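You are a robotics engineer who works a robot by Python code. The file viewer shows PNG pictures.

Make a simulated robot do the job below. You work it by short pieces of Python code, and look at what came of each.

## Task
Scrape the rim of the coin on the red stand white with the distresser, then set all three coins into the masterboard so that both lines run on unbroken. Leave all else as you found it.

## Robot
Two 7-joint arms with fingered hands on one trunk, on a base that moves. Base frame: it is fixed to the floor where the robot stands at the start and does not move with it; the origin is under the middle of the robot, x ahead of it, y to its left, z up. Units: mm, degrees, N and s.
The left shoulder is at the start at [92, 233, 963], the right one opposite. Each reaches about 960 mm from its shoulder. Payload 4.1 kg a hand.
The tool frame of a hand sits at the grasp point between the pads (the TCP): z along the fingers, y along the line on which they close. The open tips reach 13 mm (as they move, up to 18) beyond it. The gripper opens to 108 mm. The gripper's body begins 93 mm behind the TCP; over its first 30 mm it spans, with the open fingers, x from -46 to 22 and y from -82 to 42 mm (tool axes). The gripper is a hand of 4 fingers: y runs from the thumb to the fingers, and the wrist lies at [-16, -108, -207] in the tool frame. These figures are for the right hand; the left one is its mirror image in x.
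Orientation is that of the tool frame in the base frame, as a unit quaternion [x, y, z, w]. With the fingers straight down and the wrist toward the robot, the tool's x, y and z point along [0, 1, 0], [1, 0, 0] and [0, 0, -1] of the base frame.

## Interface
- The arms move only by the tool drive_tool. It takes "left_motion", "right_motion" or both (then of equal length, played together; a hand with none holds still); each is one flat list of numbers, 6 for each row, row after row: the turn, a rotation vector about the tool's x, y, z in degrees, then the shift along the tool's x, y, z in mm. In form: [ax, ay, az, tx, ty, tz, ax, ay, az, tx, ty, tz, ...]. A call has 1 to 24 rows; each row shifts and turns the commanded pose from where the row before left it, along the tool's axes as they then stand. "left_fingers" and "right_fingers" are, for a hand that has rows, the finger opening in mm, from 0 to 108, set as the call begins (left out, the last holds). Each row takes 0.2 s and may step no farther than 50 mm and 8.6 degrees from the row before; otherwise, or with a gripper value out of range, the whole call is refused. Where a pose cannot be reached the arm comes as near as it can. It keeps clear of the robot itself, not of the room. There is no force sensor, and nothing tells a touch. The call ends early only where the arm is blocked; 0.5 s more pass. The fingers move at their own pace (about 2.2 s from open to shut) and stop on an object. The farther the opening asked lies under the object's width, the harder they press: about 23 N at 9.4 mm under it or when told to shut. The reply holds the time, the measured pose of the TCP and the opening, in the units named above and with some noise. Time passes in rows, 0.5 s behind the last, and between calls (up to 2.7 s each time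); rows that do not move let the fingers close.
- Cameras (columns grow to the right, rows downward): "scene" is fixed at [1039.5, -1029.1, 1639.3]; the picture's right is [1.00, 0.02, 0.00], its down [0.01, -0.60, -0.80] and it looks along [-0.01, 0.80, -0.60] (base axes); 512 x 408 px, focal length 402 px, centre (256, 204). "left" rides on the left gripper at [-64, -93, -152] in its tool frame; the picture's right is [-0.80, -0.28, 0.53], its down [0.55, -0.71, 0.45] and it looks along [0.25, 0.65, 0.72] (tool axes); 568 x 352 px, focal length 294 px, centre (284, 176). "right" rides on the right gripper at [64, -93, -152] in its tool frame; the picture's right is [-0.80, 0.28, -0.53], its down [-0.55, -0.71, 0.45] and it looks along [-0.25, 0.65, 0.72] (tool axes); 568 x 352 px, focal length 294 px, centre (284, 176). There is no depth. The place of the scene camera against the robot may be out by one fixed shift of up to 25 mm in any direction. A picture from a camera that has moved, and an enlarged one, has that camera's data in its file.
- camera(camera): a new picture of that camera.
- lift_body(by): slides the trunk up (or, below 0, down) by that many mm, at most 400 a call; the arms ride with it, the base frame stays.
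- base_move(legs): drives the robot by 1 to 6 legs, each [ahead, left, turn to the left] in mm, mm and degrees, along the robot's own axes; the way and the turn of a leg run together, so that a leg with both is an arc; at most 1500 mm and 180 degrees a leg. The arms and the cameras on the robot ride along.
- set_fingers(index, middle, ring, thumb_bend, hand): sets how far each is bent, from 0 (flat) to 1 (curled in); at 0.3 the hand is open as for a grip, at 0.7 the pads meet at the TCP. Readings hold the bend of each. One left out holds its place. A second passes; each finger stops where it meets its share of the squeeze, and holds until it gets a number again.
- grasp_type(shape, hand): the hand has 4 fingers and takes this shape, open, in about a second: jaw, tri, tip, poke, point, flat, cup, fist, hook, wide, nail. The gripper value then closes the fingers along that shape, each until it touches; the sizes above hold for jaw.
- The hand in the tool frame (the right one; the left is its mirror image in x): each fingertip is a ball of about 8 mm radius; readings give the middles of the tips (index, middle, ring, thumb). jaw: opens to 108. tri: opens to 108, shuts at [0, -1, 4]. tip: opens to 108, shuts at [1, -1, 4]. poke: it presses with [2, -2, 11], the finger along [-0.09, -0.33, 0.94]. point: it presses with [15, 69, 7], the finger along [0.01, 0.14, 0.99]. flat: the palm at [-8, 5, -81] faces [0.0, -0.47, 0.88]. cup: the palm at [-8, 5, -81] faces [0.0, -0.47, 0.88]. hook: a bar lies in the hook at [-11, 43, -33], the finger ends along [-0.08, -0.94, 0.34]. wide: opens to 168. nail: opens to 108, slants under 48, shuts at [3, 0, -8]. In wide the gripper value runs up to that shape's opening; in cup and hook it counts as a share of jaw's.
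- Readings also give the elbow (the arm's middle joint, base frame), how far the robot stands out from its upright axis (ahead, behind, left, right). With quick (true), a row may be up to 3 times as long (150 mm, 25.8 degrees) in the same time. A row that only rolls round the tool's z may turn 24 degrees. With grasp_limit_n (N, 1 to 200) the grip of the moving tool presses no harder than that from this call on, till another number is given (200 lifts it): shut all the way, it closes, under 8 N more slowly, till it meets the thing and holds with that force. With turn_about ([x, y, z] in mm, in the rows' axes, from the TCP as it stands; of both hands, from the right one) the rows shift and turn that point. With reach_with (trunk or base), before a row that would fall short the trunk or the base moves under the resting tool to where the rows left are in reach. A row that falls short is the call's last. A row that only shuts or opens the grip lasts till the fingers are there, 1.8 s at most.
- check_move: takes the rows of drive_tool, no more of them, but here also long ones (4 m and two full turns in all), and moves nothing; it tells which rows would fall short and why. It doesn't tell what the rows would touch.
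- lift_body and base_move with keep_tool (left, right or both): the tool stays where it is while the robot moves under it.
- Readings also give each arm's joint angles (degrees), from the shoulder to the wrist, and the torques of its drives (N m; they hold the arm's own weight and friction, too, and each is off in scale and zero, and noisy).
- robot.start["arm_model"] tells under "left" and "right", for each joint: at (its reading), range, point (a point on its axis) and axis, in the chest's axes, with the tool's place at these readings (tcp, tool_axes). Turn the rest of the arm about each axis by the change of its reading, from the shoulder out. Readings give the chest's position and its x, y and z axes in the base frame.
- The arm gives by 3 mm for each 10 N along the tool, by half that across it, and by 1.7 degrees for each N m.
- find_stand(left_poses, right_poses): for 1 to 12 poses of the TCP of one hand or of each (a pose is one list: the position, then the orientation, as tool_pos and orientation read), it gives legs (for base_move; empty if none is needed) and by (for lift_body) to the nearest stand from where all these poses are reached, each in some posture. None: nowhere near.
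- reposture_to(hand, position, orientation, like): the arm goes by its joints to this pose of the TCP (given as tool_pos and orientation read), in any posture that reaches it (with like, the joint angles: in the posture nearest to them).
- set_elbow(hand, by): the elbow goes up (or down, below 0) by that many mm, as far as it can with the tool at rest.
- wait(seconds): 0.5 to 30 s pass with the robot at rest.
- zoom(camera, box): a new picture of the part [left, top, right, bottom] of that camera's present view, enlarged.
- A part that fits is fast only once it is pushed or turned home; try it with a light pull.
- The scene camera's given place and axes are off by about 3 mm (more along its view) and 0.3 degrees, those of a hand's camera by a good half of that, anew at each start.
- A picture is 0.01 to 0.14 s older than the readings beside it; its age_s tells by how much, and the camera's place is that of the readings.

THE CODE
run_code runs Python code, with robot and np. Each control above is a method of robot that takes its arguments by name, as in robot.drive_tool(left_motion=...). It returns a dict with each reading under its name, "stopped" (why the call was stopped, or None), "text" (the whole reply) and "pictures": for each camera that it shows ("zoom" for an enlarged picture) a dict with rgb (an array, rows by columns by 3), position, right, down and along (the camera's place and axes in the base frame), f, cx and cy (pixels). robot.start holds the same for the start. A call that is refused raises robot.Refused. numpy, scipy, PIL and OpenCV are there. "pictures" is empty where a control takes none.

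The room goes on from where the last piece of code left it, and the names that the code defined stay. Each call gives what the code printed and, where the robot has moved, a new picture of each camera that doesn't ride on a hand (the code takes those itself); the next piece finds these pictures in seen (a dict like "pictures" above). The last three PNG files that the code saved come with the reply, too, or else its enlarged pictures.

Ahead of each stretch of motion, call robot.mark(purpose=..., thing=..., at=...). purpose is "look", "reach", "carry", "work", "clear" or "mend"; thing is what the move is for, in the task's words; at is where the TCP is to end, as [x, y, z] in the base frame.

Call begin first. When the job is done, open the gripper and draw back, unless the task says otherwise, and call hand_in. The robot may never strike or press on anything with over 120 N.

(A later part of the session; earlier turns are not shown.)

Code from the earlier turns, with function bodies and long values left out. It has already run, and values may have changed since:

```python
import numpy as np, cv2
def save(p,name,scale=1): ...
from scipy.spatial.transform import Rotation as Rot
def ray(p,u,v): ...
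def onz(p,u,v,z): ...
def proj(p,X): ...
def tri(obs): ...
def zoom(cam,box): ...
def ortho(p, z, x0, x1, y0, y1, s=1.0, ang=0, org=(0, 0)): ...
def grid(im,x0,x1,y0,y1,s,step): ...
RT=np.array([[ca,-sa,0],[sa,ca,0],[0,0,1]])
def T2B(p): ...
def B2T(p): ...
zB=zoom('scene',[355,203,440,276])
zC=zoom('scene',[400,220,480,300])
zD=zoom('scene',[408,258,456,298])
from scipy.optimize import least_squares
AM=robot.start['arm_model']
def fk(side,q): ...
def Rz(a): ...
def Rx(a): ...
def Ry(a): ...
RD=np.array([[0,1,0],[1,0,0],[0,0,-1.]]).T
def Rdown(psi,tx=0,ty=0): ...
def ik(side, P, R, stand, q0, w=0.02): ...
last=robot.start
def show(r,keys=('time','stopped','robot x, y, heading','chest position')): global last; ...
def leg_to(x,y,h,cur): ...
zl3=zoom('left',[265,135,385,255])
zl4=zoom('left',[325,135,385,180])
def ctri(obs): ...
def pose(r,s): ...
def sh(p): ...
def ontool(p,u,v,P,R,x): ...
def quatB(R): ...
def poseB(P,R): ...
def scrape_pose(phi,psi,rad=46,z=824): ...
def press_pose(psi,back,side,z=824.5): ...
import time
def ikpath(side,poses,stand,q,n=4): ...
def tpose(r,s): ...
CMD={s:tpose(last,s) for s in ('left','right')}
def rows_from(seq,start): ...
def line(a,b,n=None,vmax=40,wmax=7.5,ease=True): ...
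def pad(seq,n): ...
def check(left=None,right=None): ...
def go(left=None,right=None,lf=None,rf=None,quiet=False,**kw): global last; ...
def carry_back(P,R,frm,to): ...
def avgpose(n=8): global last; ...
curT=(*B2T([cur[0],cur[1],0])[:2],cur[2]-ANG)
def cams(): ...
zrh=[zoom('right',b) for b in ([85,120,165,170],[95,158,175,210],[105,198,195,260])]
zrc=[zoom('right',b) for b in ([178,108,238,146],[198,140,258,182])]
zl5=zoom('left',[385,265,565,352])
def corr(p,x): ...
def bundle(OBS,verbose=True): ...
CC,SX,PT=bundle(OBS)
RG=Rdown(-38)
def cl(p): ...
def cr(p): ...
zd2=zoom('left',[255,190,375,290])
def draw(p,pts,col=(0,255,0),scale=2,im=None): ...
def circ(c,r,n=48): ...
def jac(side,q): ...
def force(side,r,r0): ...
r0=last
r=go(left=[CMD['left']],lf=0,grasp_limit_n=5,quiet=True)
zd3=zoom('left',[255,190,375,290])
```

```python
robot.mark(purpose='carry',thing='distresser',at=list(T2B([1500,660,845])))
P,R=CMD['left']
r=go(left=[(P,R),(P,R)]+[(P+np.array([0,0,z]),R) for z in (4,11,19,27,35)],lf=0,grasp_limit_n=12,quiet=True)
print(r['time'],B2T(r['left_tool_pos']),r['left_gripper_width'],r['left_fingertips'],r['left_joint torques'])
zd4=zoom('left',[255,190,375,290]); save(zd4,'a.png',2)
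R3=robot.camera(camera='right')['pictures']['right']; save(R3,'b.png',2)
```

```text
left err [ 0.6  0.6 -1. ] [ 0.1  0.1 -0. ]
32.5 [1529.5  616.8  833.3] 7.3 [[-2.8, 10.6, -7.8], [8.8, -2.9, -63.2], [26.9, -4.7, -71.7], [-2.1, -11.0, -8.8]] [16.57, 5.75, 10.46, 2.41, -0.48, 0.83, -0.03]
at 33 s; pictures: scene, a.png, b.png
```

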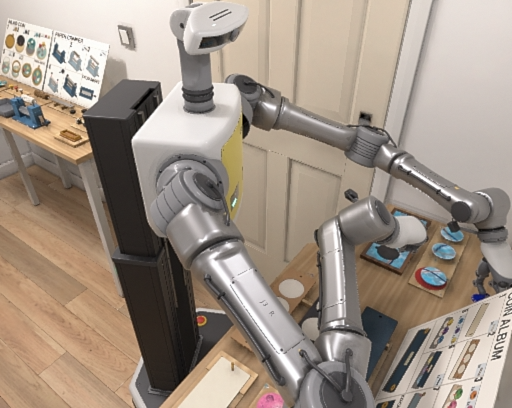

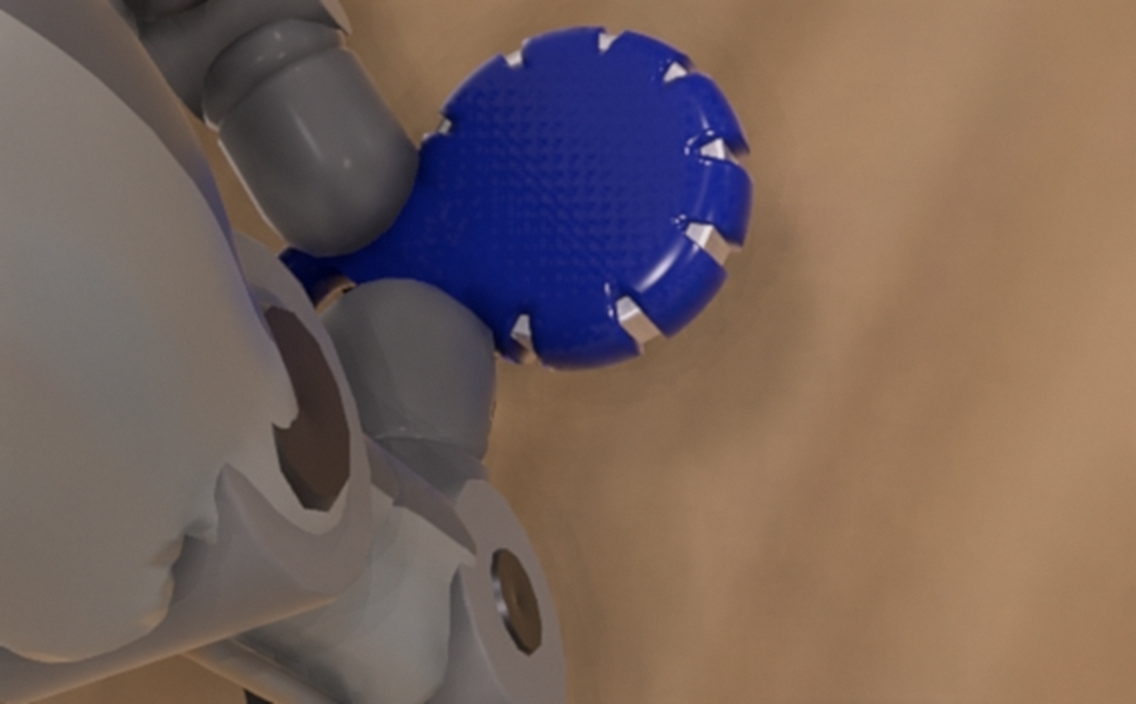

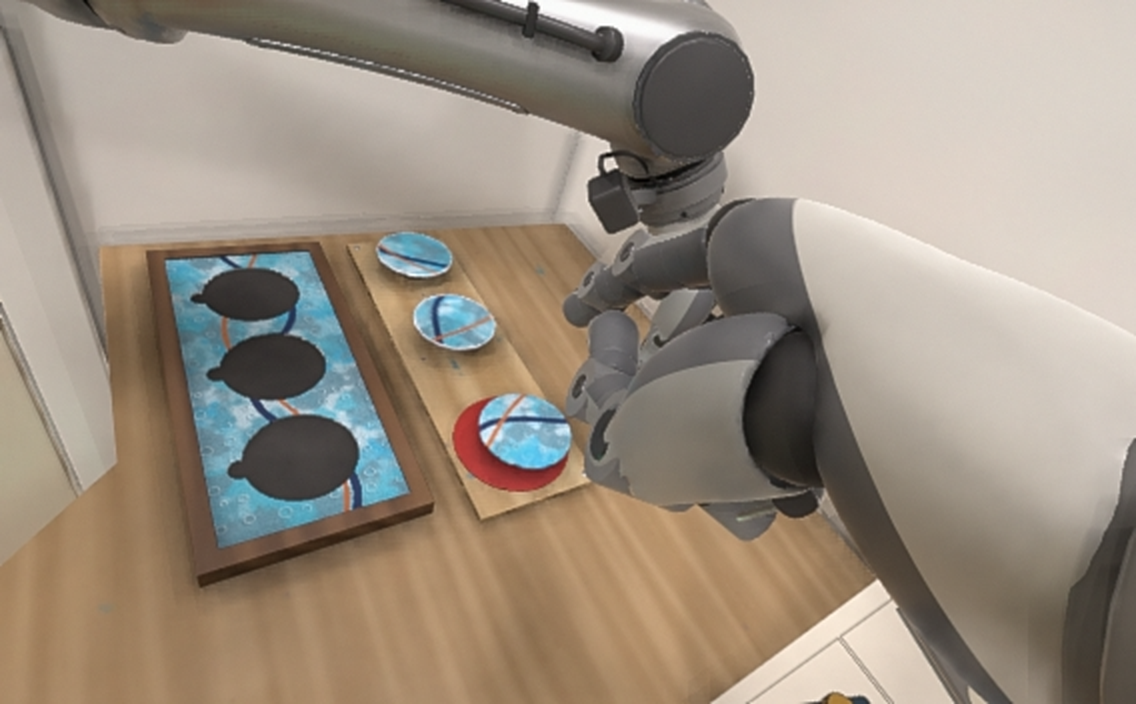

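```python
ZT=800.3; ZB=807.3
b_tab=[(513,201),(576,131),(661,111),(727,137),(768,211),(760,294),(693,372),(592,392)]
Mw=np.array([B2T(onz(cl(zd2),u/2,v/2,ZB)) for u,v in b_tab])
def fitcirc(p):
    A=np.c_[2*p[:,:2],np.ones(len(p))]; s=np.linalg.lstsq(A,(p[:,:2]**2).sum(1),rcond=None)[0]
    r=np.sqrt(s[2]+s[0]**2+s[1]**2); return s[:2],r,np.linalg.norm(p[:,:2]-s[:2],axis=1)-r
c,rr,res=fitcirc(Mw); print(c,rr,res,np.degrees(np.arctan2(Mw[:,1]-c[1],Mw[:,0]-c[0])))
D0=np.array([c[0],c[1],ZB-3.3]); MODEL=(Mw-D0)@RG   # in axes like the tool at the pick
def inhand(p,uv,r,extra=None,x0=None,idx=None):
    P,R=tpose(r,'left'); idx=range(8) if idx is None else idx
    def f(x):
        Rd=Rot.from_rotvec(np.radians(x[3:])).as_matrix(); X=(P+(R@(x[:3]+MODEL@Rd.T).T).T)
        res=(proj(cl(p),(RT@X.T).T)*2)[list(idx)]-np.array(uv)
        return np.r_[res.ravel()/2,(x[:3]-[-20,0,-4])/3]
    s=least_squares(f,np.array([-20,0,-4,0,0,0.])); return s.x,np.abs(s.fun).max()
print('at grip',inhand(zd3,[(439,123),(508,52),(597,35),(663,63),(704,141),(688,227),(612,305),(509,325)],dict(left_tool_pos=T2B([1529.6,617.7,799.6]),left_orientation=quatB(RG))))
print('lifted',inhand(zd4,[(444,126),(515,58),(606,41),(674,71),(712,149),(699,233),(627,305),(522,327)],last))
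zs=zoom('scene',[455,275,505,315]); save(zs,'a.png',2)
def cs(p): return corr(p,CC['S'])
zr3=zoom('right',[215,185,305,262])
def edgefit(p,c0,z,r0,w=3,sign=None,mask=None,show_=None):
    # fit a circle to the strongest colour edge near radius r0 in plane z
    c=np.array(c0[:2],float)
    for it in range(3):
        th=np.radians(np.arange(0,360,3)); rs=np.arange(r0-w,r0+w,0.05)
        X=np.stack([c[0]+np.outer(np.cos(th),rs),c[1]+np.outer(np.sin(th),rs),np.full((len(th),len(rs)),z)],-1)
        uv=proj(p,(RT@X.reshape(-1,3).T).T).reshape(len(th),len(rs),2).astype(np.float32)
        im=cv2.remap(p['rgb'].astype(np.float32),uv[...,0]-0.5,uv[...,1]-0.5,cv2.INTER_LINEAR)
        im=cv2.GaussianBlur(im,(0,0),sigmaX=3,sigmaY=0.1)
        g=np.gradient(sign(im),axis=1) if sign else np.linalg.norm(np.gradient(im,axis=1),axis=2)
        k=g.argmax(1); pts=X[np.arange(len(th)),k]
        ok=np.ones(len(th),bool) if mask is None else mask(np.degrees(th))
        ok&=(uv[...,0].min(1)>0)&(uv[...,1].min(1)>0)&(uv[...,0].max(1)<p['rgb'].shape[1])&(uv[...,1].max(1)<p['rgb'].shape[0])
        s=least_squares(lambda x:np.linalg.norm(pts[ok,:2]-x[:2],axis=1)-x[2],[c[0],c[1],r0],loss='cauchy',f_scale=0.2)
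        c=s.x[:2]
    return s.x,np.median(np.abs(s.fun)),ok.sum()
ZC=824.5
blue=lambda im: im[...,0]-im[...,2]
print('c3',edgefit(cr(zr3),(1400,626),ZC,32,5,blue),edgefit(cs(zD),(1400,626),ZC,32,5,blue),edgefit(cl(zl4),(1400,626),ZC,32,5,blue),edgefit(cl(zl5),(1400,626),ZC,32,5,blue))
print('red',edgefit(cr(zr3),(1400,626),807.3,40,4,lambda im: im[...,1]-im[...,0]))
for z_,c0 in zip(zrc,[(1400,836),(1400,743)]): print('c',edgefit(cr(z_),c0,ZC,32,5,lambda im:-im[...,2]),edgefit(cs(zC),c0,ZC,32,5,lambda im:-im[...,2]))
for z_,c0 in zip(zrh,[(1271,815),(1271,737),(1271,659)]): print('h',edgefit(cr(z_),c0,812,32,5,lambda im:im[...,2]),edgefit(cs(zB),c0,812,32,5,lambda im:im[...,2]),edgefit(cl(zl3),c0,812,32,5,lambda im:im[...,2]))
```

```text
[1517.7  601.1] 13.30929494676082 [ 0.1  0.1 -0.2 -0.1 -0.   0.2 -0.  -0.2] [  -0.1  -38.5  -76.5 -108.8 -145.5 -177.5  144.6  102.3]
at grip (array([-21. ,   1.2,  -3.3,   0.1,   1.1,   2.2]), np.float64(1.0563519658555833))
lifted (array([-20.1,   2. ,   0.3,  -1.9,   4.7,   1.5]), np.float64(1.8419635430227004))
c3 (array([1405. ,  626.1,   31.9]), np.float64(0.16212157678516093), np.int64(120)) (array([1405.7,  627.3,   32.2]), np.float64(0.16170519477408085), np.int64(120)) (array([1405.2,  627.5,   32. ]), np.float64(0.179982812408376), np.int64(120)) (array([1405.7,  627.9,   31.8]), np.float64(0.03786325575400795), np.int64(59))
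red (array([1401.1,  631.1,   40.9]), np.float64(0.2643879489094694), np.int64(120))
c (array([1402.1,  830.8,   32.3]), np.float64(0.23108813670405937), np.int64(120)) (array([1401.4,  831.3,   32.3]), np.float64(0.2917513223528161), np.int64(120))
c (array([1401.4,  741.5,   32. ]), np.float64(0.3158805491689467), np.int64(120)) (array([1401.4,  741.9,   32. ]), np.float64(0.333625104107254), np.int64(120))
h (array([1272.4,  814.8,   32.2]), np.float64(0.028640443590369102), np.int64(120)) (array([1271.4,  814.3,   32.1]), np.float64(0.14675816161455302), np.int64(120)) (array([1270.8,  814. ,   31.7]), np.float64(0.21103955561693688), np.int64(120))
h (array([1272.1,  736.9,   32.2]), np.float64(0.04731903977227603), np.int64(120)) (array([1271.2,  736.4,   32.1]), np.float64(0.12361555243549027), np.int64(120)) (array([1270.7,  736.2,   31.7]), np.float64(0.17519802265601214), np.int64(120))
h (array([1271.7,  659.1,   32.1]), np.float64(0.027132134178817324), np.int64(120)) (array([1271. ,  658.5,   32.1]), np.float64(0.08990058339592721), np.int64(120)) (array([1270.8,  658.6,   31.8]), np.float64(0.1583945165026286), np.int64(120))
at 33 s; pictures: a.png
```

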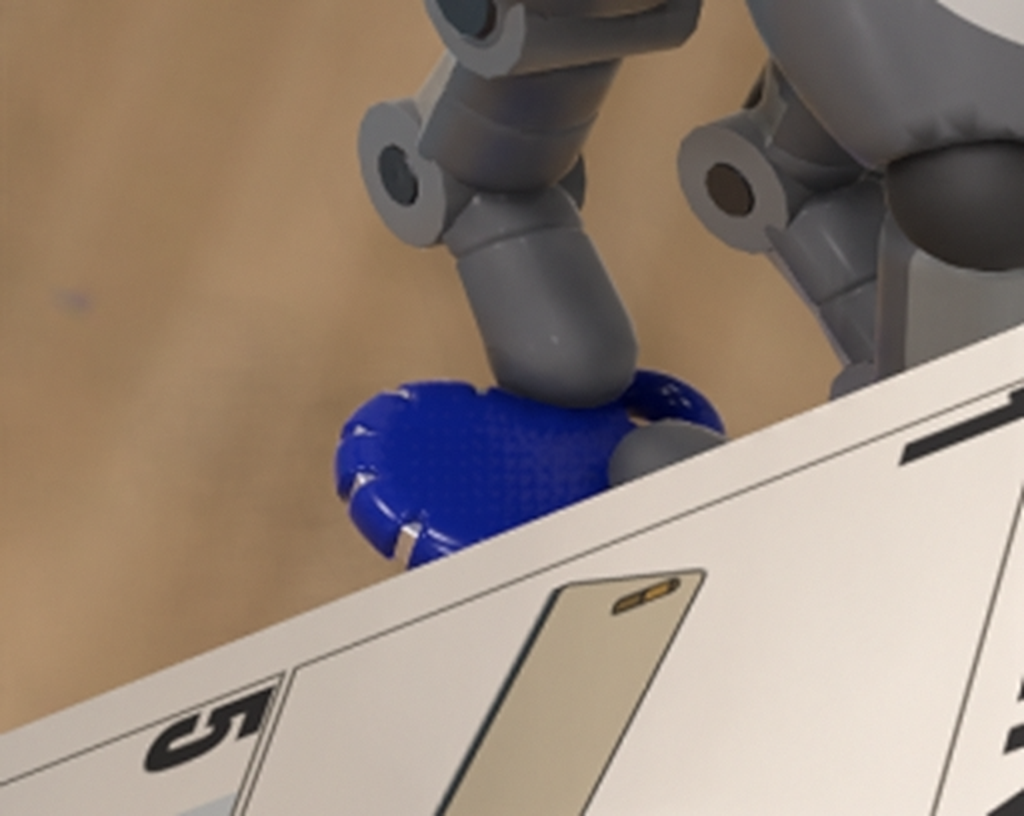

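```python
zd5=zoom('left',[255,190,375,290]); print('diff',np.abs(zd5['rgb'].astype(float)-zd4['rgb']).mean()); save(zd5,'a.png',2)
P,R=tpose(last,'left')
uvL=np.array([(444,126),(515,58),(606,41),(674,71),(712,149),(699,233),(627,305),(522,327)]); uvS=np.array([(484,390),(403,393),(360,430),(362,481),(413,531)])
def f(x):
    Rd=Rot.from_rotvec(np.radians(x[3:6])).as_matrix(); X=(P+(R@(x[:3]+MODEL@Rd.T).T).T); X=(RT@X.T).T
    return np.r_[(proj(cl(zd4),X)*2-uvL).ravel()/2,(proj(cs(zs),X[[7,6,5,4,3]])*2+x[6:8]-uvS).ravel()/2,x[6:8]/6]
s=least_squares(f,np.array([-20,0,-4,0,0,0.,0,0])); print(s.x,np.abs(s.fun).max())
tips=[P+R@np.array(t) for t in last['left_fingertips']]
im=draw(cs(zs),[tips[0],tips[3]],(255,0,0)); save(im,'b.png')
def redmask(p,z):
    def m(th):
        X=np.stack([1401+41*np.cos(np.radians(th)),631+41*np.sin(np.radians(th)),np.full(len(th),z)],1)
        o=B2T(p['position']); Y=o+(X-o)*((ZC-o[2])/(z-o[2]))
        return np.linalg.norm(Y[:,:2]-[1405.4,627.2],axis=1)>36
    return m
for p in (cr(zr3),cs(zD),cl(zl4)): print('red',edgefit(p,(1401,630),807.3,40,3,lambda im: im[...,1]-im[...,0],redmask(p,807.3)))
```

```text
diff 14.785182925202731
[-20.4   0.9  -1.3  -0.4   5.9   1.1  17.  -11.5] 2.8278935194282417
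red (array([1401. ,  631. ,   40.7]), np.float64(0.1460218649392786), np.int64(75))
red (array([1400.9,  632.4,   41.1]), np.float64(0.18326176587358134), np.int64(78))
red (array([1401.5,  632. ,   40.8]), np.float64(0.09701495030738272), np.int64(76))
at 33 s; pictures: a.png, b.png
```

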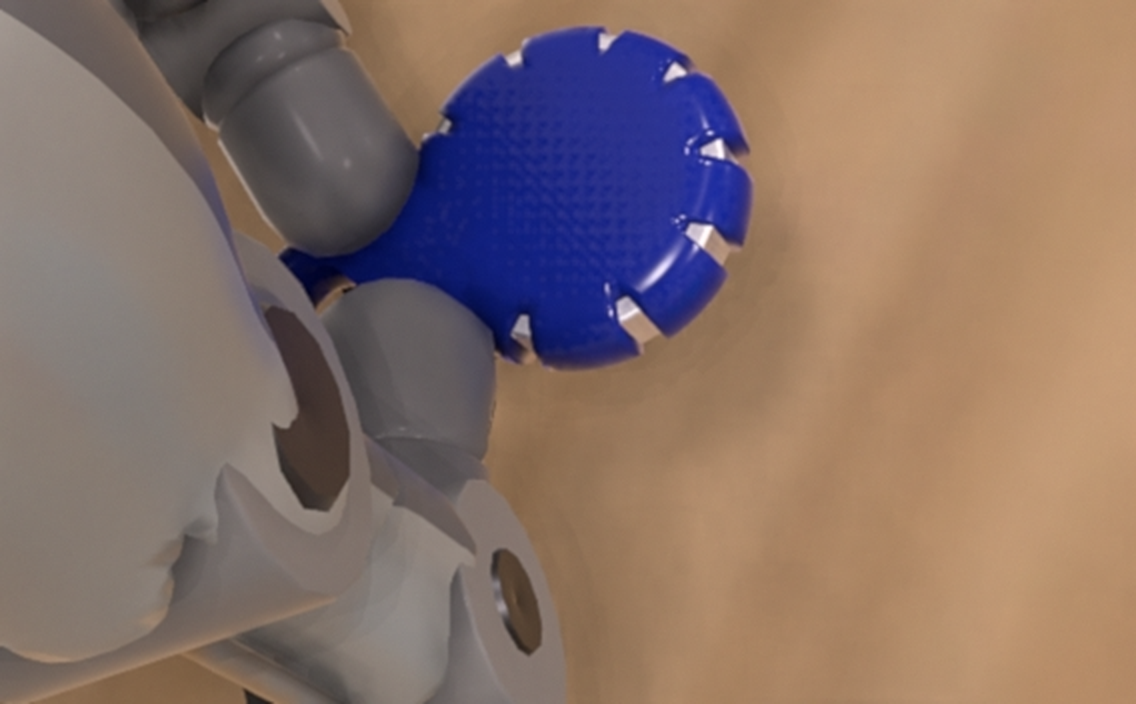

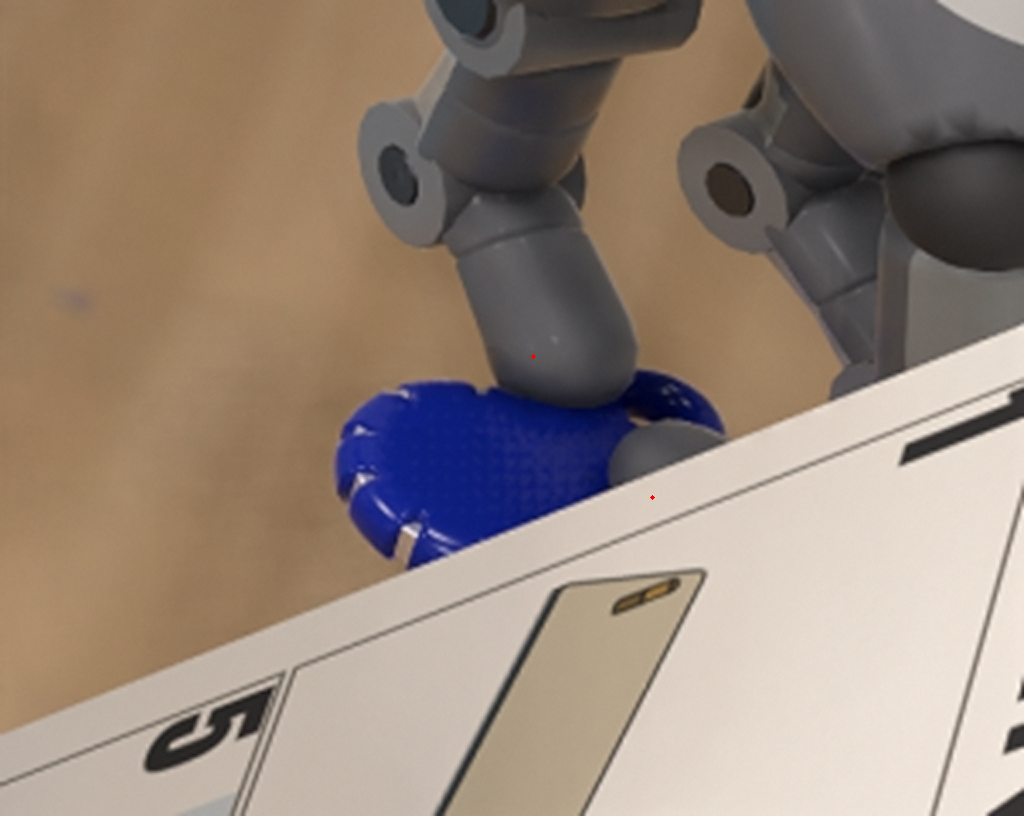

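```python
C3=np.array([1405.4,627.3,824.5]); POST=np.array([1401.2,631.8,824.5]); C2=np.array([1401.4,741.7,824.5]); C1=np.array([1401.7,831.,824.5])
def chain(pts): return [(np.array(a[:3],float),np.array(b[:3],float),(a[3]+b[3])/2) for a,b in zip(pts[:-1],pts[1:])]
body=lambda m: chain([(5*m,22,-94,19),(0,-45,-135,22)])+chain([(-30*m,20,-94,19),(-25*m,-45,-135,22)])+chain([(-16*m,-62,-150,45),(-16*m,-108,-207,52)])+chain([(64*m,-98,-158,22),(60*m,-108,-168,22)])
HR_point=chain([(12,33,-88,11),(13,57,-48,10.5),(14,66,-22,9.5),(14.5,67,-.4,8)])+chain([(-10,35,-86,11),(-10,30,-38,10.5),(-10,3,-40,10)])+chain([(-32,30,-88,11),(-28,24,-41,10.5),(-27,-3,-46,10)])+chain([(10,-30,-103,15),(10,-18,-52,14),(12,10,-30,11),(11,34,-29,8)])+body(1)
HL_nail=chain([(-13,33,-86,11),(-10,44,-40,10.5),(-6,29,-19,9.5),(-2.8,10.6,-7.8,8)])+chain([(-10,-30,-103,15),(-12,-40,-55,14),(-6,-30,-22,11),(-2,-11,-8.8,8)])+chain([(10,35,-86,11),(10,30,-38,10.5),(10,3,-40,10)])+chain([(32,30,-88,11),(28,24,-41,10.5),(27,-3,-46,10)])+body(-1)
def spheres(caps,step=6):
    o=[]
    for a,b,r_ in caps:
        n=max(2,int(np.linalg.norm(b-a)/max(step,r_/2.5))+1)
        o+=[np.r_[a+(b-a)*t,r_] for t in np.linspace(0,1,n)]
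    return np.array(o)
SR,SL=spheres(HR_point),spheres(HL_nail)
def place(S,P,R): return np.c_[S[:,:3]@R.T+P,S[:,3]]
def armsph(pts): return spheres(chain([(*pts[1],60),(*pts[3],58)])+chain([(*pts[3],50),(*pts[5],50)])+chain([(*pts[5],62),(*(pts[5]+0.1),62)]))
def gap(A,B): return (np.linalg.norm(A[:,None,:3]-B[None,:,:3],axis=2)-A[:,None,3]-B[None,:,3]).min()
def envgap(A):
    g_wall=min((918-A[:,1]-A[:,3]).min(),(1618-A[:,0]-A[:,3]).min())
    # poster: region v<437, behind slanted plane, z<1075
    nrm=np.array([-(1070-805),0,(1545-1407.)]); nrm/=np.linalg.norm(nrm)
    d1=(A[:,:3]-[1407,0,805])@nrm; d2=A[:,1]-437; d3=A[:,2]-1085
    g_post=(np.sqrt(np.maximum(d1,0)**2+np.maximum(d2,0)**2+np.maximum(d3,0)**2)-A[:,3]).min()
    return g_wall,g_post
DISC=np.array([-20.4,0.9,-1.3]); TIP=np.array([14.5,67.1,-0.4]); PRESS=POST*0.6+C3*0.4
def dirv(a): return np.array([np.cos(np.radians(a)),np.sin(np.radians(a)),0])
def scrape_pose(phi,psi,rad=46,z=823.7,C=None,tilt=5):
    C=C3 if C is None else C
    R=Rdown(psi)@Ry(-tilt); c=C+rad*dirv(phi); c[2]=z
    return c-R@DISC,R
def press_pose(psi,back,side,z=824.5,at=None):
    R=Rz(psi)@RD@Rx(-back)@Ry(side); c=(PRESS if at is None else at).copy(); c[2]=z+8
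    return c-R@TIP,R
ST=(*curT,1183.5)
for back,side in [(0,0),(10,0),(18,0),(10,15),(10,-15)]:
    Pp,Rp_=press_pose(0,back,side); A=place(SR,Pp,Rp_); print('back',back,'side',side,'low',np.sort(A[:,2]-A[:,3])[[0,4,6,8]], (A[22:,2]-A[22:,3]).min())
    for beta in (-70,-55,0,55,70):
        row=[]
        for rel in range(-90,91,15):   # azimuth of left hand relative to right hand's forward
            P,R=scrape_pose(rel+beta,rel-90); row.append(int(gap(A,place(SL,P,R))))
        print('  ',beta,row)
```

```text
back 0 side 0 low [823.8 845.4 850.6 851.9] 849.6
   -70 [-38, -26, -10, 5, 13, 13, 13, 12, 12, 11, 8, 2, -1]
   -55 [-29, -15, 0, 15, 23, 23, 22, 22, 21, 20, 15, 5, -2]
   0 [-1, 13, 28, 43, 51, 50, 49, 48, 47, 46, 35, 9, -15]
   55 [18, 22, 23, 24, 24, 24, 24, 23, 22, 22, 3, -14, -45]
   70 [11, 12, 13, 13, 13, 13, 13, 12, 11, 10, -8, -18, -53]
back 10 side 0 low [823.7 842.2 843.  843.8] 839.2349985443797
   -70 [-37, -22, -3, 15, 16, 16, 17, 16, 15, 14, 13, 11, 8]
   -55 [-30, -11, 8, 25, 26, 26, 26, 25, 24, 23, 21, 19, 16]
   0 [0, 17, 34, 50, 51, 50, 50, 49, 48, 47, 45, 27, 5]
   55 [21, 24, 25, 26, 27, 27, 27, 26, 25, 24, 23, -1, -29]
   70 [12, 14, 15, 16, 17, 17, 16, 16, 15, 13, 12, -11, -37]
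back 18 side 0 low [823.7 833.5 835.4 837.2] 830.506402503527
   -70 [-26, -17, 3, 17, 18, 18, 17, 17, 16, 15, 15, 13, 11]
   -55 [-24, -6, 13, 26, 26, 26, 26, 25, 24, 23, 22, 21, 18]
   0 [2, 20, 37, 51, 51, 50, 50, 49, 48, 47, 46, 41, 27]
   55 [22, 25, 27, 28, 28, 28, 27, 26, 25, 24, 23, 15, -5]
   70 [13, 15, 17, 18, 19, 19, 18, 17, 16, 15, 13, 6, -11]
back 10 side 15 low [823.7 840.6 841.3 842.1] 837.604508329508
   -70 [-31, -23, -20, 0, 12, 14, 15, 16, 16, 15, 15, 14, 13]
   -55 [-29, -23, -9, 11, 23, 25, 26, 25, 24, 23, 22, 21, 21]
   0 [-10, 7, 25, 43, 50, 50, 50, 49, 48, 47, 46, 45, 35]
   55 [12, 17, 20, 22, 24, 26, 27, 26, 25, 24, 23, 22, 4]
   70 [5, 8, 11, 13, 14, 16, 17, 17, 16, 15, 14, 11, -4]
back 10 side -15 low [823.7 841.9 842.7 843.6] 838.878943340729
   -70 [-16, 1, 17, 17, 18, 18, 17, 17, 15, 13, 10, 6, 1]
   -55 [-6, 11, 24, 26, 26, 26, 26, 25, 23, 20, 16, 12, 5]
   0 [13, 28, 44, 51, 51, 50, 50, 48, 45, 40, 26, 4, -12]
   55 [27, 28, 28, 28, 28, 28, 27, 26, 24, 21, -1, -31, -36]
   70 [18, 19, 20, 20, 19, 18, 17, 15, 13, 10, -11, -40, -32]
at 33 s; pictures: none, as the robot has not moved
```

```python
qLn=np.array(last['left_joint angles']); qRn=np.array(last['right_joint angles'])
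def chainik(side,poses,q):
    out=[]
    for P,R in poses:
        q,e,pts=ik(side,P,R,ST,q); out.append((q,e,pts))
    return out
t=time.time()
# left: yaw sweeps
Ltab={}
for sgn,rng in ((1,range(-45,101,10)),(-1,range(-45,-186,-10))):
    poses=[scrape_pose(psi+90+sgn*min(70,abs(psi+45)*1.5),psi) for psi in rng]
    for psi,ps,o in zip(rng,poses,chainik('left',poses,qLn)):
        A=np.vstack([place(SL,*ps),armsph(o[2])]); Ltab[psi]=(ps,o,A)
for psi in sorted(Ltab):
    ps,o,A=Ltab[psi]; print('L',psi,o[0].round(),round(o[1],1),o[2][3].round(),np.round(envgap(A)))
Rtab={}
for back,side in [(15,-10),(15,10),(15,-25),(5,-25),(5,20)]:
  for rng in (range(45,151,15),range(45,-61,-15)):
    poses=[press_pose(psi,back,side) for psi in rng]
    for psi,ps,o in zip(rng,poses,chainik('right',poses,qRn)):
        A=np.vstack([place(SR,*ps),armsph(o[2])]); Rtab[(back,side,psi)]=(ps,o,A)
for k in sorted(Rtab):
    ps,o,A=Rtab[k]
    print('R',k,o[0].round(),round(o[1],1),o[2][3].round(),np.round(envgap(A)),[int(gap(A,Ltab[p][2])) for p in (-165,-155,-145,-135,-125,-115,25,35,45,55,65,75,85)])
print(time.time()-t)
```

```text
0, 60) [ 52.  47. -74. 110.  41. -38.  59.] 0.0 [1369.   77. 1047.] [157.  30.] [-25, -33, -37, -26, -35, -35, 13, 13, 1, -15, -10, -28, -41]
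R (5, 20, 75) [ 59.  48. -75. 104.  73. -32.  24.] 0.0 [1384.   93. 1082.] [106. -10.] [-18, -20, -29, -38, -31, -29, 13, 13, 13, 11, -8, -16, -20]
R (5, 20, 90) [ 58.  42. -64.  91.  98. -47. -12.] 0.0 [1381.  124. 1065.] [ 54. -56.] [-20, -18, -19, -24, -32, -37, 12, 13, 13, 13, 14, 1, -16]
R (5, 20, 105) [ 61.  34. -58.  74. 109. -64. -36.] 0.0 [1379.  179. 1062.] [  8. -50.] [-16, -19, -19, -18, -19, -28, 11, 12, 13, 13, 14, 14, 11]
R (5, 20, 120) [ 67.  24. -56.  51. 112. -81. -57.] 0.0 [1367.  259. 1074.] [-28. -48.] [-13, -13, -18, -20, -18, -19, 9, 10, 11, 12, 13, 14, 15]
R (5, 20, 135) [ 74.   8. -36.  21.  91. -98. -79.] 13.9 [1323.  362. 1099.] [-38.   6.] [-31, -23, -14, -15, -19, -19, 7, 8, 10, 11, 12, 13, 0]
R (5, 20, 150) [  76.    6.  -41.   21.   91. -101.  -89.] 42.2 [1314.  378. 1107.] [-48.  37.] [-59, -54, -45, -39, -29, -17, 5, 7, 8, 9, 11, 10, -13]
R (15, -25, -60) [  86.  -19. -103.   21.   91. -115.  134.] 55.5 [1173.  487. 1104.] [ 18. 185.] [-81, -81, -79, -78, -77, -78, -76, -67, -53, -34, -17, 3, 13]
R (15, -25, -45) [  85.  -22. -112.   21.   89. -113.  123.] 25.7 [1155.  491. 1093.] [ 41. 185.] [-67, -65, -63, -61, -60, -59, -76, -62, -47, -34, -21, 2, 10]
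R (15, -25, -30) [  84.  -15. -103.   41.   74. -115.  124.] 0.0 [1200.  472. 1099.] [ 64. 185.] [-60, -58, -57, -54, -53, -51, -87, -77, -63, -45, -32, -11, 0]
R (15, -25, -15) [  84.   -3. -102.   69.   66. -115.  128.] 0.0 [1262.  434. 1115.] [105. 185.] [-53, -52, -50, -46, -44, -41, -96, -91, -80, -67, -52, -35, -15]
R (15, -25, 0) [  81.    4. -101.   86.   53. -115.  123.] 0.0 [1301.  394. 1107.] [154. 176.] [-28, -27, -24, -22, -19, -16, -87, -96, -93, -83, -72, -57, -39]
R (15, -25, 15) [  73.   12.  -98.   97.   33. -115.  110.] 0.0 [1328.  340. 1071.] [206. 134.] [-8, -8, -7, -6, -4, -3, -74, -94, -98, -90, -89, -76, -67]
R (15, -25, 30) [  57.   17.  -86.  103.    5. -110.   84.] 0.0 [1322.  263.  989.] [206. 101.] [-16, -12, 0, 13, 18, 18, -33, -51, -72, -90, -101, -87, -85]
R (15, -25, 45) [ 58.  27. -91. 110.   2. -96.  79.] 0.0 [1352.  213. 1013.] [206.  86.] [-33, -22, -15, -5, 7, 18, -22, -24, -41, -51, -66, -98, -95]
R (15, -25, 60) [ 59.  36. -93. 114.  -2. -79.  74.] 0.0 [1372.  163. 1041.] [187.  81.] [-32, -37, -28, -16, -11, 1, -6, -20, -21, -34, -47, -61, -81]
R (15, -25, 75) [ 61.  43. -95. 113.  -5. -58.  69.] 0.0 [1382.  120. 1069.] [177.  85.] [-36, -28, -37, -32, -22, -14, 6, 2, -15, -23, -25, -43, -48]
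R (15, -25, 90) [ 62.  49. -96. 108.  -7. -35.  63.] 0.0 [1387.   94. 1092.] [172.  55.] [-37, -38, -32, -33, -38, -28, 9, 7, 5, -7, -21, -22, -35]
R (15, -25, 105) [ 64.  50. -96.  99.  -8. -12.  57.] 0.0 [1390.   88. 1106.] [153.  17.] [-24, -33, -36, -36, -29, -35, 11, 9, 8, 6, 2, -15, -24]
R (15, -25, 120) [ 67.  48. -97.  88.  -7.  11.  51.] 0.0 [1394.  107. 1116.] [ 94. -30.] [-21, -19, -29, -36, -39, -34, 12, 12, 10, 8, 7, 5, -6]
R (15, -25, 135) [  70.   43. -100.   72.   -6.   33.   45.] 0.0 [1397.  148. 1119.] [ 39. -62.] [-20, -21, -20, -24, -32, -36, 13, 13, 12, 11, 9, 8, 6]
R (15, -25, 150) [  73.   34. -104.   53.   -5.   56.   39.] 0.0 [1390.  210. 1111.] [ -9. -50.] [-21, -23, -20, -21, -19, -27, 13, 13, 13, 13, 12, 11, 9]
R (15, -10, -60) [  86.  -21. -108.   21.   89. -111.  141.] 24.3 [1159.  491. 1096.] [ 43. 185.] [-71, -71, -69, -67, -65, -65, -77, -63, -46, -32, -18, 3, 7]
R (15, -10, -45) [  75.  -23.  -79.   21.   43. -115.  127.] 6.0 [1148.  482. 1061.] [ 57. 185.] [-43, -40, -39, -37, -36, -37, -90, -77, -68, -55, -42, -19, -5]
R (15, -10, -30) [  46.  -23.  -37.   50.  -35. -115.   96.] 14.9 [1123.  418.  945.] [ 97. 185.] [5, 7, 10, 11, 9, 3, -68, -72, -76, -82, -86, -86, -85]
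R (15, -10, -15) [  39.  -17.  -46.   67.  -35. -115.   84.] 0.0 [1132.  374.  906.] [140. 183.] [-14, -11, -8, -6, -8, -15, -76, -76, -78, -83, -89, -89, -98]
R (15, -10, 0) [  40.   -3.  -60.   85.  -20. -115.   82.] 0.0 [1194.  313.  896.] [190. 167.] [-17, -17, -16, -14, -13, -11, -85, -101, -91, -92, -92, -88, -88]
R (15, -10, 15) [  51.   14.  -78.  101.    1. -111.   94.] 0.0 [1297.  260.  954.] [206. 108.] [-23, -10, 2, 8, 12, 18, -44, -61, -83, -100, -98, -88, -88]
R (15, -10, 30) [ 51.  24. -81. 110.   1. -98.  87.] 0.0 [1327.  208.  971.] [206.  89.] [-37, -30, -17, -4, 8, 18, -27, -34, -52, -62, -76, -99, -85]
R (15, -10, 45) [ 52.  33. -83. 114.   1. -81.  81.] 0.0 [1350.  156.  998.] [206.  81.] [-28, -33, -36, -24, -11, 1, -12, -26, -25, -45, -57, -70, -90]
R (15, -10, 60) [ 53.  41. -85. 115.   2. -62.  73.] 0.0 [1365.  113. 1028.] [194.  81.] [-37, -35, -28, -36, -31, -18, 8, -3, -21, -28, -36, -53, -59]
R (15, -10, 75) [ 57.  47. -87. 111.   6. -41.  64.] 0.0 [1376.   87. 1063.] [183.  60.] [-38, -33, -39, -28, -33, -37, 9, 8, 6, -13, -26, -26, -46]
R (15, -10, 90) [ 64.  50. -94. 105.  12. -19.  56.] 0.0 [1390.   88. 1106.] [159.  23.] [-27, -36, -32, -36, -35, -28, 11, 10, 8, 7, -3, -21, -28]
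R (15, -10, 105) [  74.   49. -106.   94.   14.    4.   53.] 0.0 [1402.  120. 1152.] [101. -20.] [-18, -23, -31, -37, -32, -38, 12, 11, 10, 9, 8, 7, -12]
R (15, -10, 120) [  79.   43. -115.   79.   12.   27.   52.] 0.0 [1404.  166. 1168.] [ 46. -62.] [-22, -21, -18, -26, -36, -34, 13, 12, 12, 11, 10, 9, 8]
R (15, -10, 135) [  81.   34. -120.   60.   10.   50.   49.] 0.0 [1396.  222. 1158.] [ -1. -50.] [-15, -19, -22, -20, -22, -30, 13, 13, 12, 12, 11, 11, 10]
R (15, -10, 150) [  79.   21. -129.   31.   13.   77.   45.] 0.0 [1365.  295. 1112.] [-38. -42.] [-8, -12, -16, -20, -22, -18, 13, 13, 13, 13, 12, 12, 11]
R (15, 10, -60) [  70.  -23.  -68.   25.   25. -115.  147.] 6.0 [1147.  473. 1041.] [ 61. 185.] [-26, -24, -22, -20, -19, -21, -90, -91, -81, -70, -58, -36, -22]
R (15, 10, -45) [  45.  -23.  -40.   50.  -34. -115.  119.] 1.0 [1120.  416.  941.] [104. 185.] [10, 12, 14, 16, 15, 11, -66, -70, -77, -83, -90, -86, -85]
R (15, 10, -30) [  39.  -12.  -53.   71.  -28. -115.  110.] 0.0 [1152.  358.  902.] [145. 185.] [-9, -6, -3, -1, -3, -7, -83, -72, -76, -80, -82, -87, -88]
R (15, 10, -15) [  42.    2.  -67.   88.  -13. -114.  110.] 0.0 [1221.  299.  905.] [193. 152.] [-11, -5, -4, -2, -1, 1, -67, -89, -101, -90, -93, -89, -87]
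R (15, 10, 0) [  40.   11.  -70.  100.  -12. -105.  103.] 0.0 [1250.  243.  902.] [206. 125.] [-22, -18, -4, 9, 14, 16, -28, -44, -66, -84, -97, -89, -95]
R (15, 10, 15) [ 40.  21. -71. 109.  -9. -93.  96.] 0.0 [1280.  187.  913.] [206. 104.] [-27, -21, -23, -11, 2, 14, -14, -18, -37, -46, -61, -92, -101]
R (15, 10, 30) [ 40.  30. -72. 113.  -4. -77.  89.] 0.0 [1306.  133.  937.] [206.  91.] [-34, -27, -26, -23, -19, -5, 1, -12, -15, -29, -43, -55, -76]
R (15, 10, 45) [ 42.  39. -73. 114.   3. -59.  81.] 0.0 [1330.   91.  972.] [200.  87.] [-33, -31, -33, -27, -23, -25, 12, 10, -6, -15, -19, -38, -46]
R (15, 10, 60) [ 48.  46. -76. 111.  13. -39.  71.] 0.0 [1354.   69. 1019.] [176.  48.] [-30, -36, -26, -35, -28, -27, 13, 12, 12, 1, -12, -16, -30]
R (15, 10, 75) [ 60.  50. -89. 105.  26. -17.  61.] 0.0 [1384.   79. 1089.] [146.   9.] [-21, -25, -35, -33, -31, -34, 13, 13, 13, 12, 10, -6, -16]
R (15, 10, 90) [  76.   48. -111.   93.   27.    9.   63.] 0.0 [1404.  131. 1164.] [ 87. -37.] [-19, -23, -20, -30, -38, -26, 13, 13, 13, 13, 13, 12, 1]
R (15, 10, 105) [  83.   40. -123.   76.   22.   34.   66.] 0.0 [1403.  189. 1181.] [ 32. -62.] [-12, -16, -21, -23, -24, -34, 13, 13, 13, 13, 13, 13, 13]
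R (15, 10, 120) [  83.   30. -130.   55.   19.   57.   66.] 0.0 [1390.  248. 1160.] [-15. -50.] [-6, -10, -13, -17, -22, -21, 12, 13, 13, 13, 14, 14, 14]
R (15, 10, 135) [  76.   13. -147.   16.   29.   88.   65.] 3.9 [1342.  318. 1075.] [-46. -39.] [1, -3, -8, -10, -14, -19, 11, 12, 13, 13, 14, 14, 14]
R (15, 10, 150) [  78.   12. -147.   15.   23.   92.   57.] 37.7 [1337.  332. 1083.] [-57. -11.] [-21, -15, -11, -5, -9, -11, 10, 11, 12, 12, 13, 14, 12]
3.7996726036071777
at 33 s; pictures: none, as the robot has not moved
```

```python
PHI0,PHI1=-85,140
def psi_of(phi): return -105+(phi-PHI0)/(PHI1-PHI0)*87
def simulate(sl,sr,HRs=None,verbose=True):
    qL_=np.array(last['left_joint angles']); qR_=np.array(last['right_joint angles'])
    n=max(len(sl),len(sr)); sl=pad(sl,n); sr=pad(sr,n); out=[]
    for a,b in zip(sl,sr):
        qL_,eL,pL=ik('left',*a,ST,qL_); qR_,eR,pR=ik('right',*b,ST,qR_)
        A=np.vstack([place(SL,*a),armsph(pL)]); B=np.vstack([place(SR if HRs is None else HRs,*b),armsph(pR)])
        out.append([gap(A,B),*envgap(A),*envgap(B),eL,eR,pL[3][1],pL[3][2],pR[3][2],qL_[5],qR_[5]])
    out=np.array(out)
    if verbose: print('hands, Lwall, Lposter, Rwall, Rposter, eL, eR, Lelbow v,z, Relbow z, q6L, q6R'); print(out.round().astype(int))
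    return out
CMD['right']=tpose(last,'right')
PP=press_pose(28,14,-8); 
st=scrape_pose(PHI0,psi_of(PHI0),rad=55,z=826)
sl=line(CMD['left'],(st[0]+[10,0,22],st[1]),12)+line((st[0]+[10,0,22],st[1]),st,3)
sr=line(CMD['right'],(PP[0]+[0,0,30],PP[1]),11)+line((PP[0]+[0,0,30],PP[1]),(PP[0]+[0,0,4],PP[1]),4)
arc=[scrape_pose(p,psi_of(p)) for p in np.linspace(PHI0,PHI1,16)]
simulate(sl+arc,sr);
check(sl+arc[::2],sr)
for P,R in arc:
    A=place(SL,P,R); low=A[A[:,2]-A[:,3]<826]; ey=P+R@(DISC+[24,0,-2])
    print(round((np.linalg.norm(low[:,:2]-C2[:2],axis=1)-low[:,3]-32).min()),round(np.linalg.norm(ey[:2]-C2[:2])-40),round((np.linalg.norm(low[:,:2]-C3[:2],axis=1)-low[:,3]-32).min()),end=' | ')
```

```text
hands, Lwall, Lposter, Rwall, Rposter, eL, eR, Lelbow v,z, Relbow z, q6L, q6R
[[  53   38  129  194   97    0    0  751 1068 1063  -55  -70]
 [  51   43  124  192   93    0    0  749 1069 1056  -57  -74]
 [  51   49  118  191   88    0    0  747 1072 1048  -60  -78]
 [  52   56  112  191   84    0    0  742 1074 1040  -64  -82]
 [  56   65  106  192   82    0    0  736 1078 1032  -68  -86]
 [  60   74  100  194   80    0    0  728 1082 1026  -72  -90]
 [  51   75   94  197   80    0    0  719 1086 1019  -77  -93]
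 [  40   70   90  201   81    0    0  710 1090 1014  -81  -96]
 [  35   65   86  205   83    0    0  700 1094 1010  -85  -98]
 [  31   60   84  209   85    0    0  690 1097 1006  -89 -100]
 [  31   57   83  206   87    0    0  682 1100 1004  -92 -101]
 [  32   55   81  206   87    0    0  676 1102 1002  -94 -100]
 [  30   58   81  206   87    0    0  680 1097  998  -93  -99]
 [  26   62   81  206   87    0    0  684 1090  995  -92  -99]
 [  23   65   81  206   87    0    0  687 1085  993  -92  -98]
 [  17   66   90  206   87    0    0  689 1085  993  -92  -98]
 [  22   64   92  206   87    0    0  686 1088  993  -90  -98]
 [  27   63   98  206   87    0    0  685 1090  993  -87  -98]
 [  32   66  107  206   87    0    0  690 1091  993  -85  -98]
 [  36   71  119  206   87    0    0  702 1088  993  -82  -98]
 [  40   79  133  206   87    0    0  720 1083  993  -78  -98]
 [  43   85  148  206   87    0    0  741 1077  993  -75  -98]
 [  46   88  162  206   87    0    0  762 1069  993  -72  -98]
 [  49   75  176  206   87    0    0  784 1062  993  -68  -98]
 [  46   55  189  206   87    0    0  804 1055  993  -65  -98]
 [  42   37  199  206   87    0    0  822 1047  993  -62  -98]
 [  37   22  207  206   87    0    0  837 1040  993  -59  -98]
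 [  32   12  212  206   87    0    0  847 1031  993  -58  -98]
 [  26    5  213  206   87    0    0  854 1021  993  -57  -98]
 [  20    3  213  206   87    0    0  856 1009  993  -58  -98]
 [  13    5  210  206   87    0    0  854  995  993  -60  -98]]
every row is in reach
left fingertips at the last pose, as now bent (base frame): [[1534.0, -231.0, 830.0], [1541.0, -211.0, 883.0], [1556.0, -199.0, 890.0], [1523.0, -212.0, 830.0]]
right fingertips at the last pose, as now bent (base frame): [[1513.0, -275.0, 837.0], [1423.0, -281.0, 880.0], [1416.0, -295.0, 888.0], [1474.0, -269.0, 857.0]]
109 129 1 | 107 127 5 | 102 123 8 | 96 116 12 | 87 108 15 | 77 97 19 | 65 85 21 | 51 72 24 | 37 58 24 | 24 43 22 | 11 30 19 | 3 18 17 | 2 11 13 | 9 10 10 | 19 16 7 | 31 26 3 |
at 33 s; pictures: scene
```

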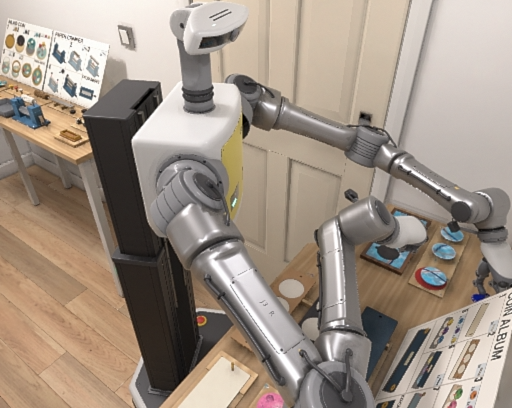

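```python
HANDLE=spheres(chain([(900,875,1012,14),(1030,875,1012,14),(1030,930,1012,14)]))
def with_elbow(side,P,R,q,dz):
    z0=ik(side,P,R,ST,q)[2][3][2]
    Rc=Rz(ST[2]); c=np.array([ST[0],ST[1],ST[3]])+Rc@np.array([4,0,0]); Pl=Rc.T@(P-c); Rl=Rc.T@R
    rg=np.array(AM[side]['range'])
    for z in np.linspace(z0,z0+dz,8)[1:]:
        def f(x):
            p,r_,pts=fk(side,x); return np.r_[p-Pl,np.degrees(Rot.from_matrix(r_@Rl.T).as_rotvec())*4,0.2*(pts[3][2]+ST[3]-z)]
        q=least_squares(f,np.clip(q,rg[:,0]+.1,rg[:,1]-.1),bounds=(rg[:,0],rg[:,1])).x
    return q
def runL(q,seq):
    o=[]
    for a in seq:
        q,e,p=ik('left',*a,ST,q); A=armsph(p); o.append([*q,e,*p[3],envgap(A)[0],gap(A,HANDLE)])
    return np.array(o).round().astype(int)
for dz in (-40,-70,110,150):
    q=with_elbow('left',*CMD['left'],np.array(last['left_joint angles']),dz); print(dz); print(runL(q,sl+arc)[[0,7,15,20,24,27,30]])
```

```text
-40
[[  62   13  -44   61   66  -65  -25    0 1113  723 1029  101  100]
 [  69    9  -43   48   87  -87  -69    0 1143  696 1067   70  145]
 [  69    7  -45   44   90  -97  -86    0 1149  679 1066   66  161]
 [  68   11  -41   44   87  -84  -67    0 1137  708 1063   79  132]
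 [  56   22  -39   68   78  -75  -39    0 1069  777 1013   74   33]
 [  46   28  -37   87   65  -71  -15    0 1006  805  972   54    8]
 [  37   28  -36  102   47  -73    9    0  959  798  929   61   40]]
-70
[[  58    4  -25   59   51  -74  -32    0 1116  676  999  101  143]
 [  66    3  -27   47   71  -95  -71    0 1143  668 1045   70  164]
 [  66    2  -30   43   75 -103  -87    0 1147  656 1047   66  175]
 [  65    6  -25   42   71  -90  -69    0 1138  683 1045   79  149]
 [  52   12  -21   66   62  -86  -44    0 1077  727  977   74   86]
 [  41   14  -18   85   51  -86  -25    0 1021  731  923   75   96]
 [  31   11  -19  100   36  -87   -6    0  977  704  878  114  122]]
110
[[  85   23  -94   62  113  -34  -24    0 1141  752 1171  101  155]
 [  81   15  -77   46  122  -72  -74    0 1156  713 1140   70  167]
 [  80   11  -76   42  121  -84  -91    0 1162  691 1124   66  177]
 [  79   16  -76   41  123  -70  -73    0 1150  722 1127   79  152]
 [  78   33  -86   67  121  -47  -46    0 1095  814 1151   45   92]
 [  87   42 -106   88  112  -21  -14    0 1066  848 1215   11  129]
 [ 110   26 -144  100  142   14   -4    0 1129  736 1330  114  204]]
150
[[  93   19 -110   57  141  -29  -39    0 1159  721 1211  101  204]
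 [  86   14  -91   43  138  -68  -80    0 1165  700 1167   70  193]
 [  84   10  -89   39  135  -81  -95    0 1170  679 1146   66  198]
 [  84   15  -90   37  139  -67  -78    0 1160  709 1149   79  176]
 [  87   30 -103   63  144  -41  -57    0 1117  792 1196   67  146]
 [  96   36 -120   82  150  -16  -41    0 1099  808 1261   51  176]
 [ 108   31 -137   97  164    7  -30    0 1117  761 1321   98  196]]
at 33 s; pictures: none, as the robot has not moved
```

```python
robot.mark(purpose='carry',thing='distresser',at=list(T2B(st[0])))
r=robot.set_elbow(hand='left',by=-60); show(r)
print('drift',tpose(r,'left')[0]-CMD['left'][0])
r=go(sl,sr); print(r['left_fingertips'],r['right_fingertips'])
L4,R4=cams(); save(L4,'a.png',2); save(R4,'b.png',2)
```

```text
{'time': 33.7, 'stopped': None, 'robot x, y, heading': [863.8, -214.2, -7.3], 'chest position': [869.9, -216.5, 1182.1]}
left T [1530.   616.4  834.5] psi -38.0 z [  -0.1   -0.1 -100. ] w 7.2 q [ 59.  11. -37.  63.  58. -68. -22.] elbow [1112.  712. 1008.]
right T [1316.   507.7  974.9] psi 45.0 z [-12.7  35.2 -92.7] w 0.0 q [ 50.  54. -61. 142.  28. -69.  85.] elbow [1365.   32. 1067.]
drift [1.1 0.2 0.2]
{'time': 38.0, 'stopped': None}
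left T [1430.   569.3  823.8] psi -104.9 z [ -8.3   2.2 -99.6] w 6.6 q [ 67.   7. -42.  50.  88. -98. -82.] elbow [1145.  681. 1056.]
right T [1350.9  587.1  821.8] psi 28.0 z [ 27.8  -0.9 -96.1] w 0.0 q [ 55.  24. -84. 111.   5. -99.  93.] elbow [1340.  215.  989.]
left err [0.1 1.2 0.9] [-0.  -0.1  0.1]
right err [-0.9  0.6 -0. ] [ 0.1 -0.   0. ]
[[-2.8, 10.6, -7.8], [8.8, -2.9, -63.2], [26.9, -4.7, -71.7], [-1.6, -9.9, -9.8]] [[13.7, 66.9, 0.1], [-10.6, -7.9, -60.9], [-27.0, -11.1, -67.9], [11.3, 34.0, -29.1]]
at 38 s; pictures: scene, a.png, b.png
```

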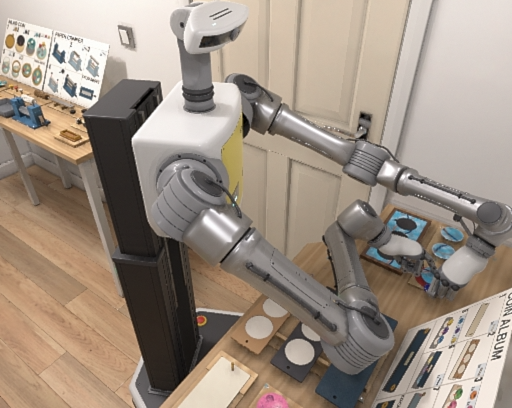

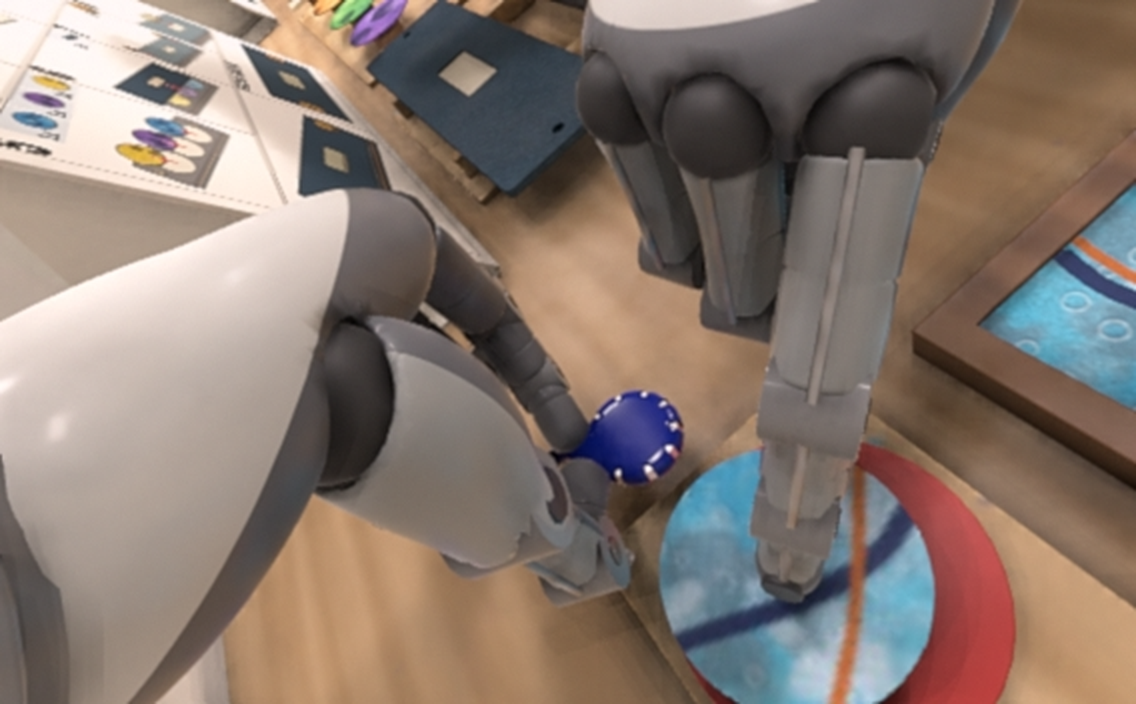

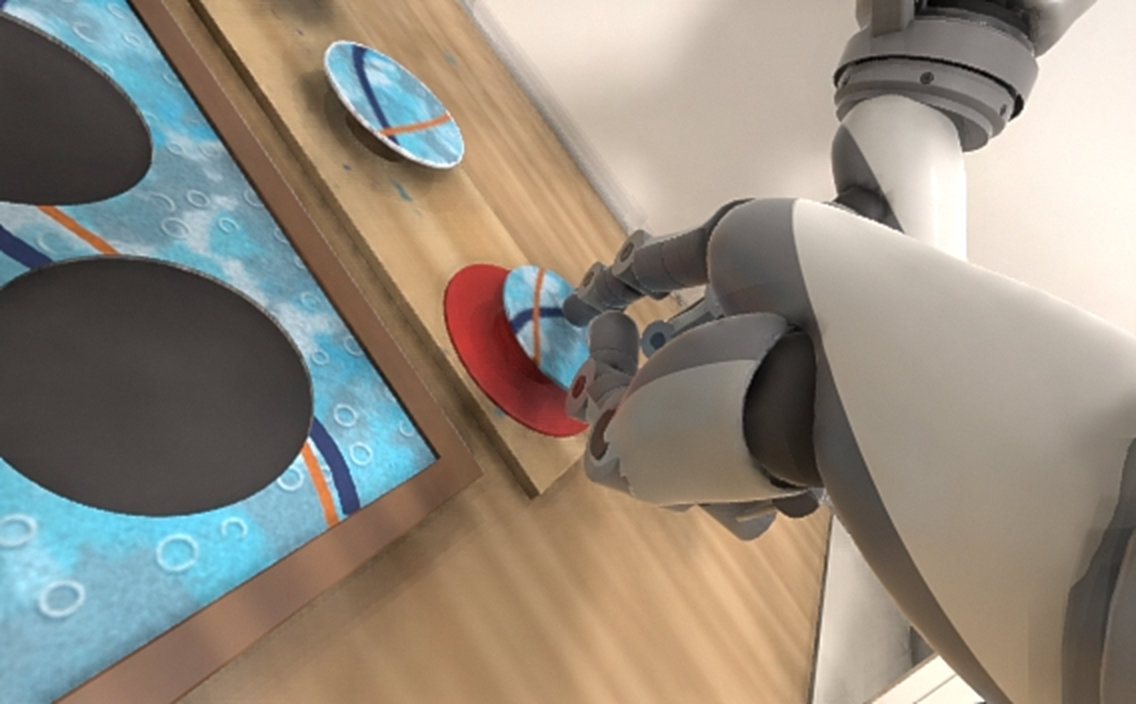

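```python
zd6=zoom('left',[255,190,375,290]); save(zd6,'a.png',2)
zs2=zoom('scene',[400,255,460,305]); save(zs2,'b.png',2)
zr7=zoom('right',[215,120,345,220]); save(zr7,'c.png',2)
```

```text
at 38 s; pictures: a.png, b.png, c.png
```

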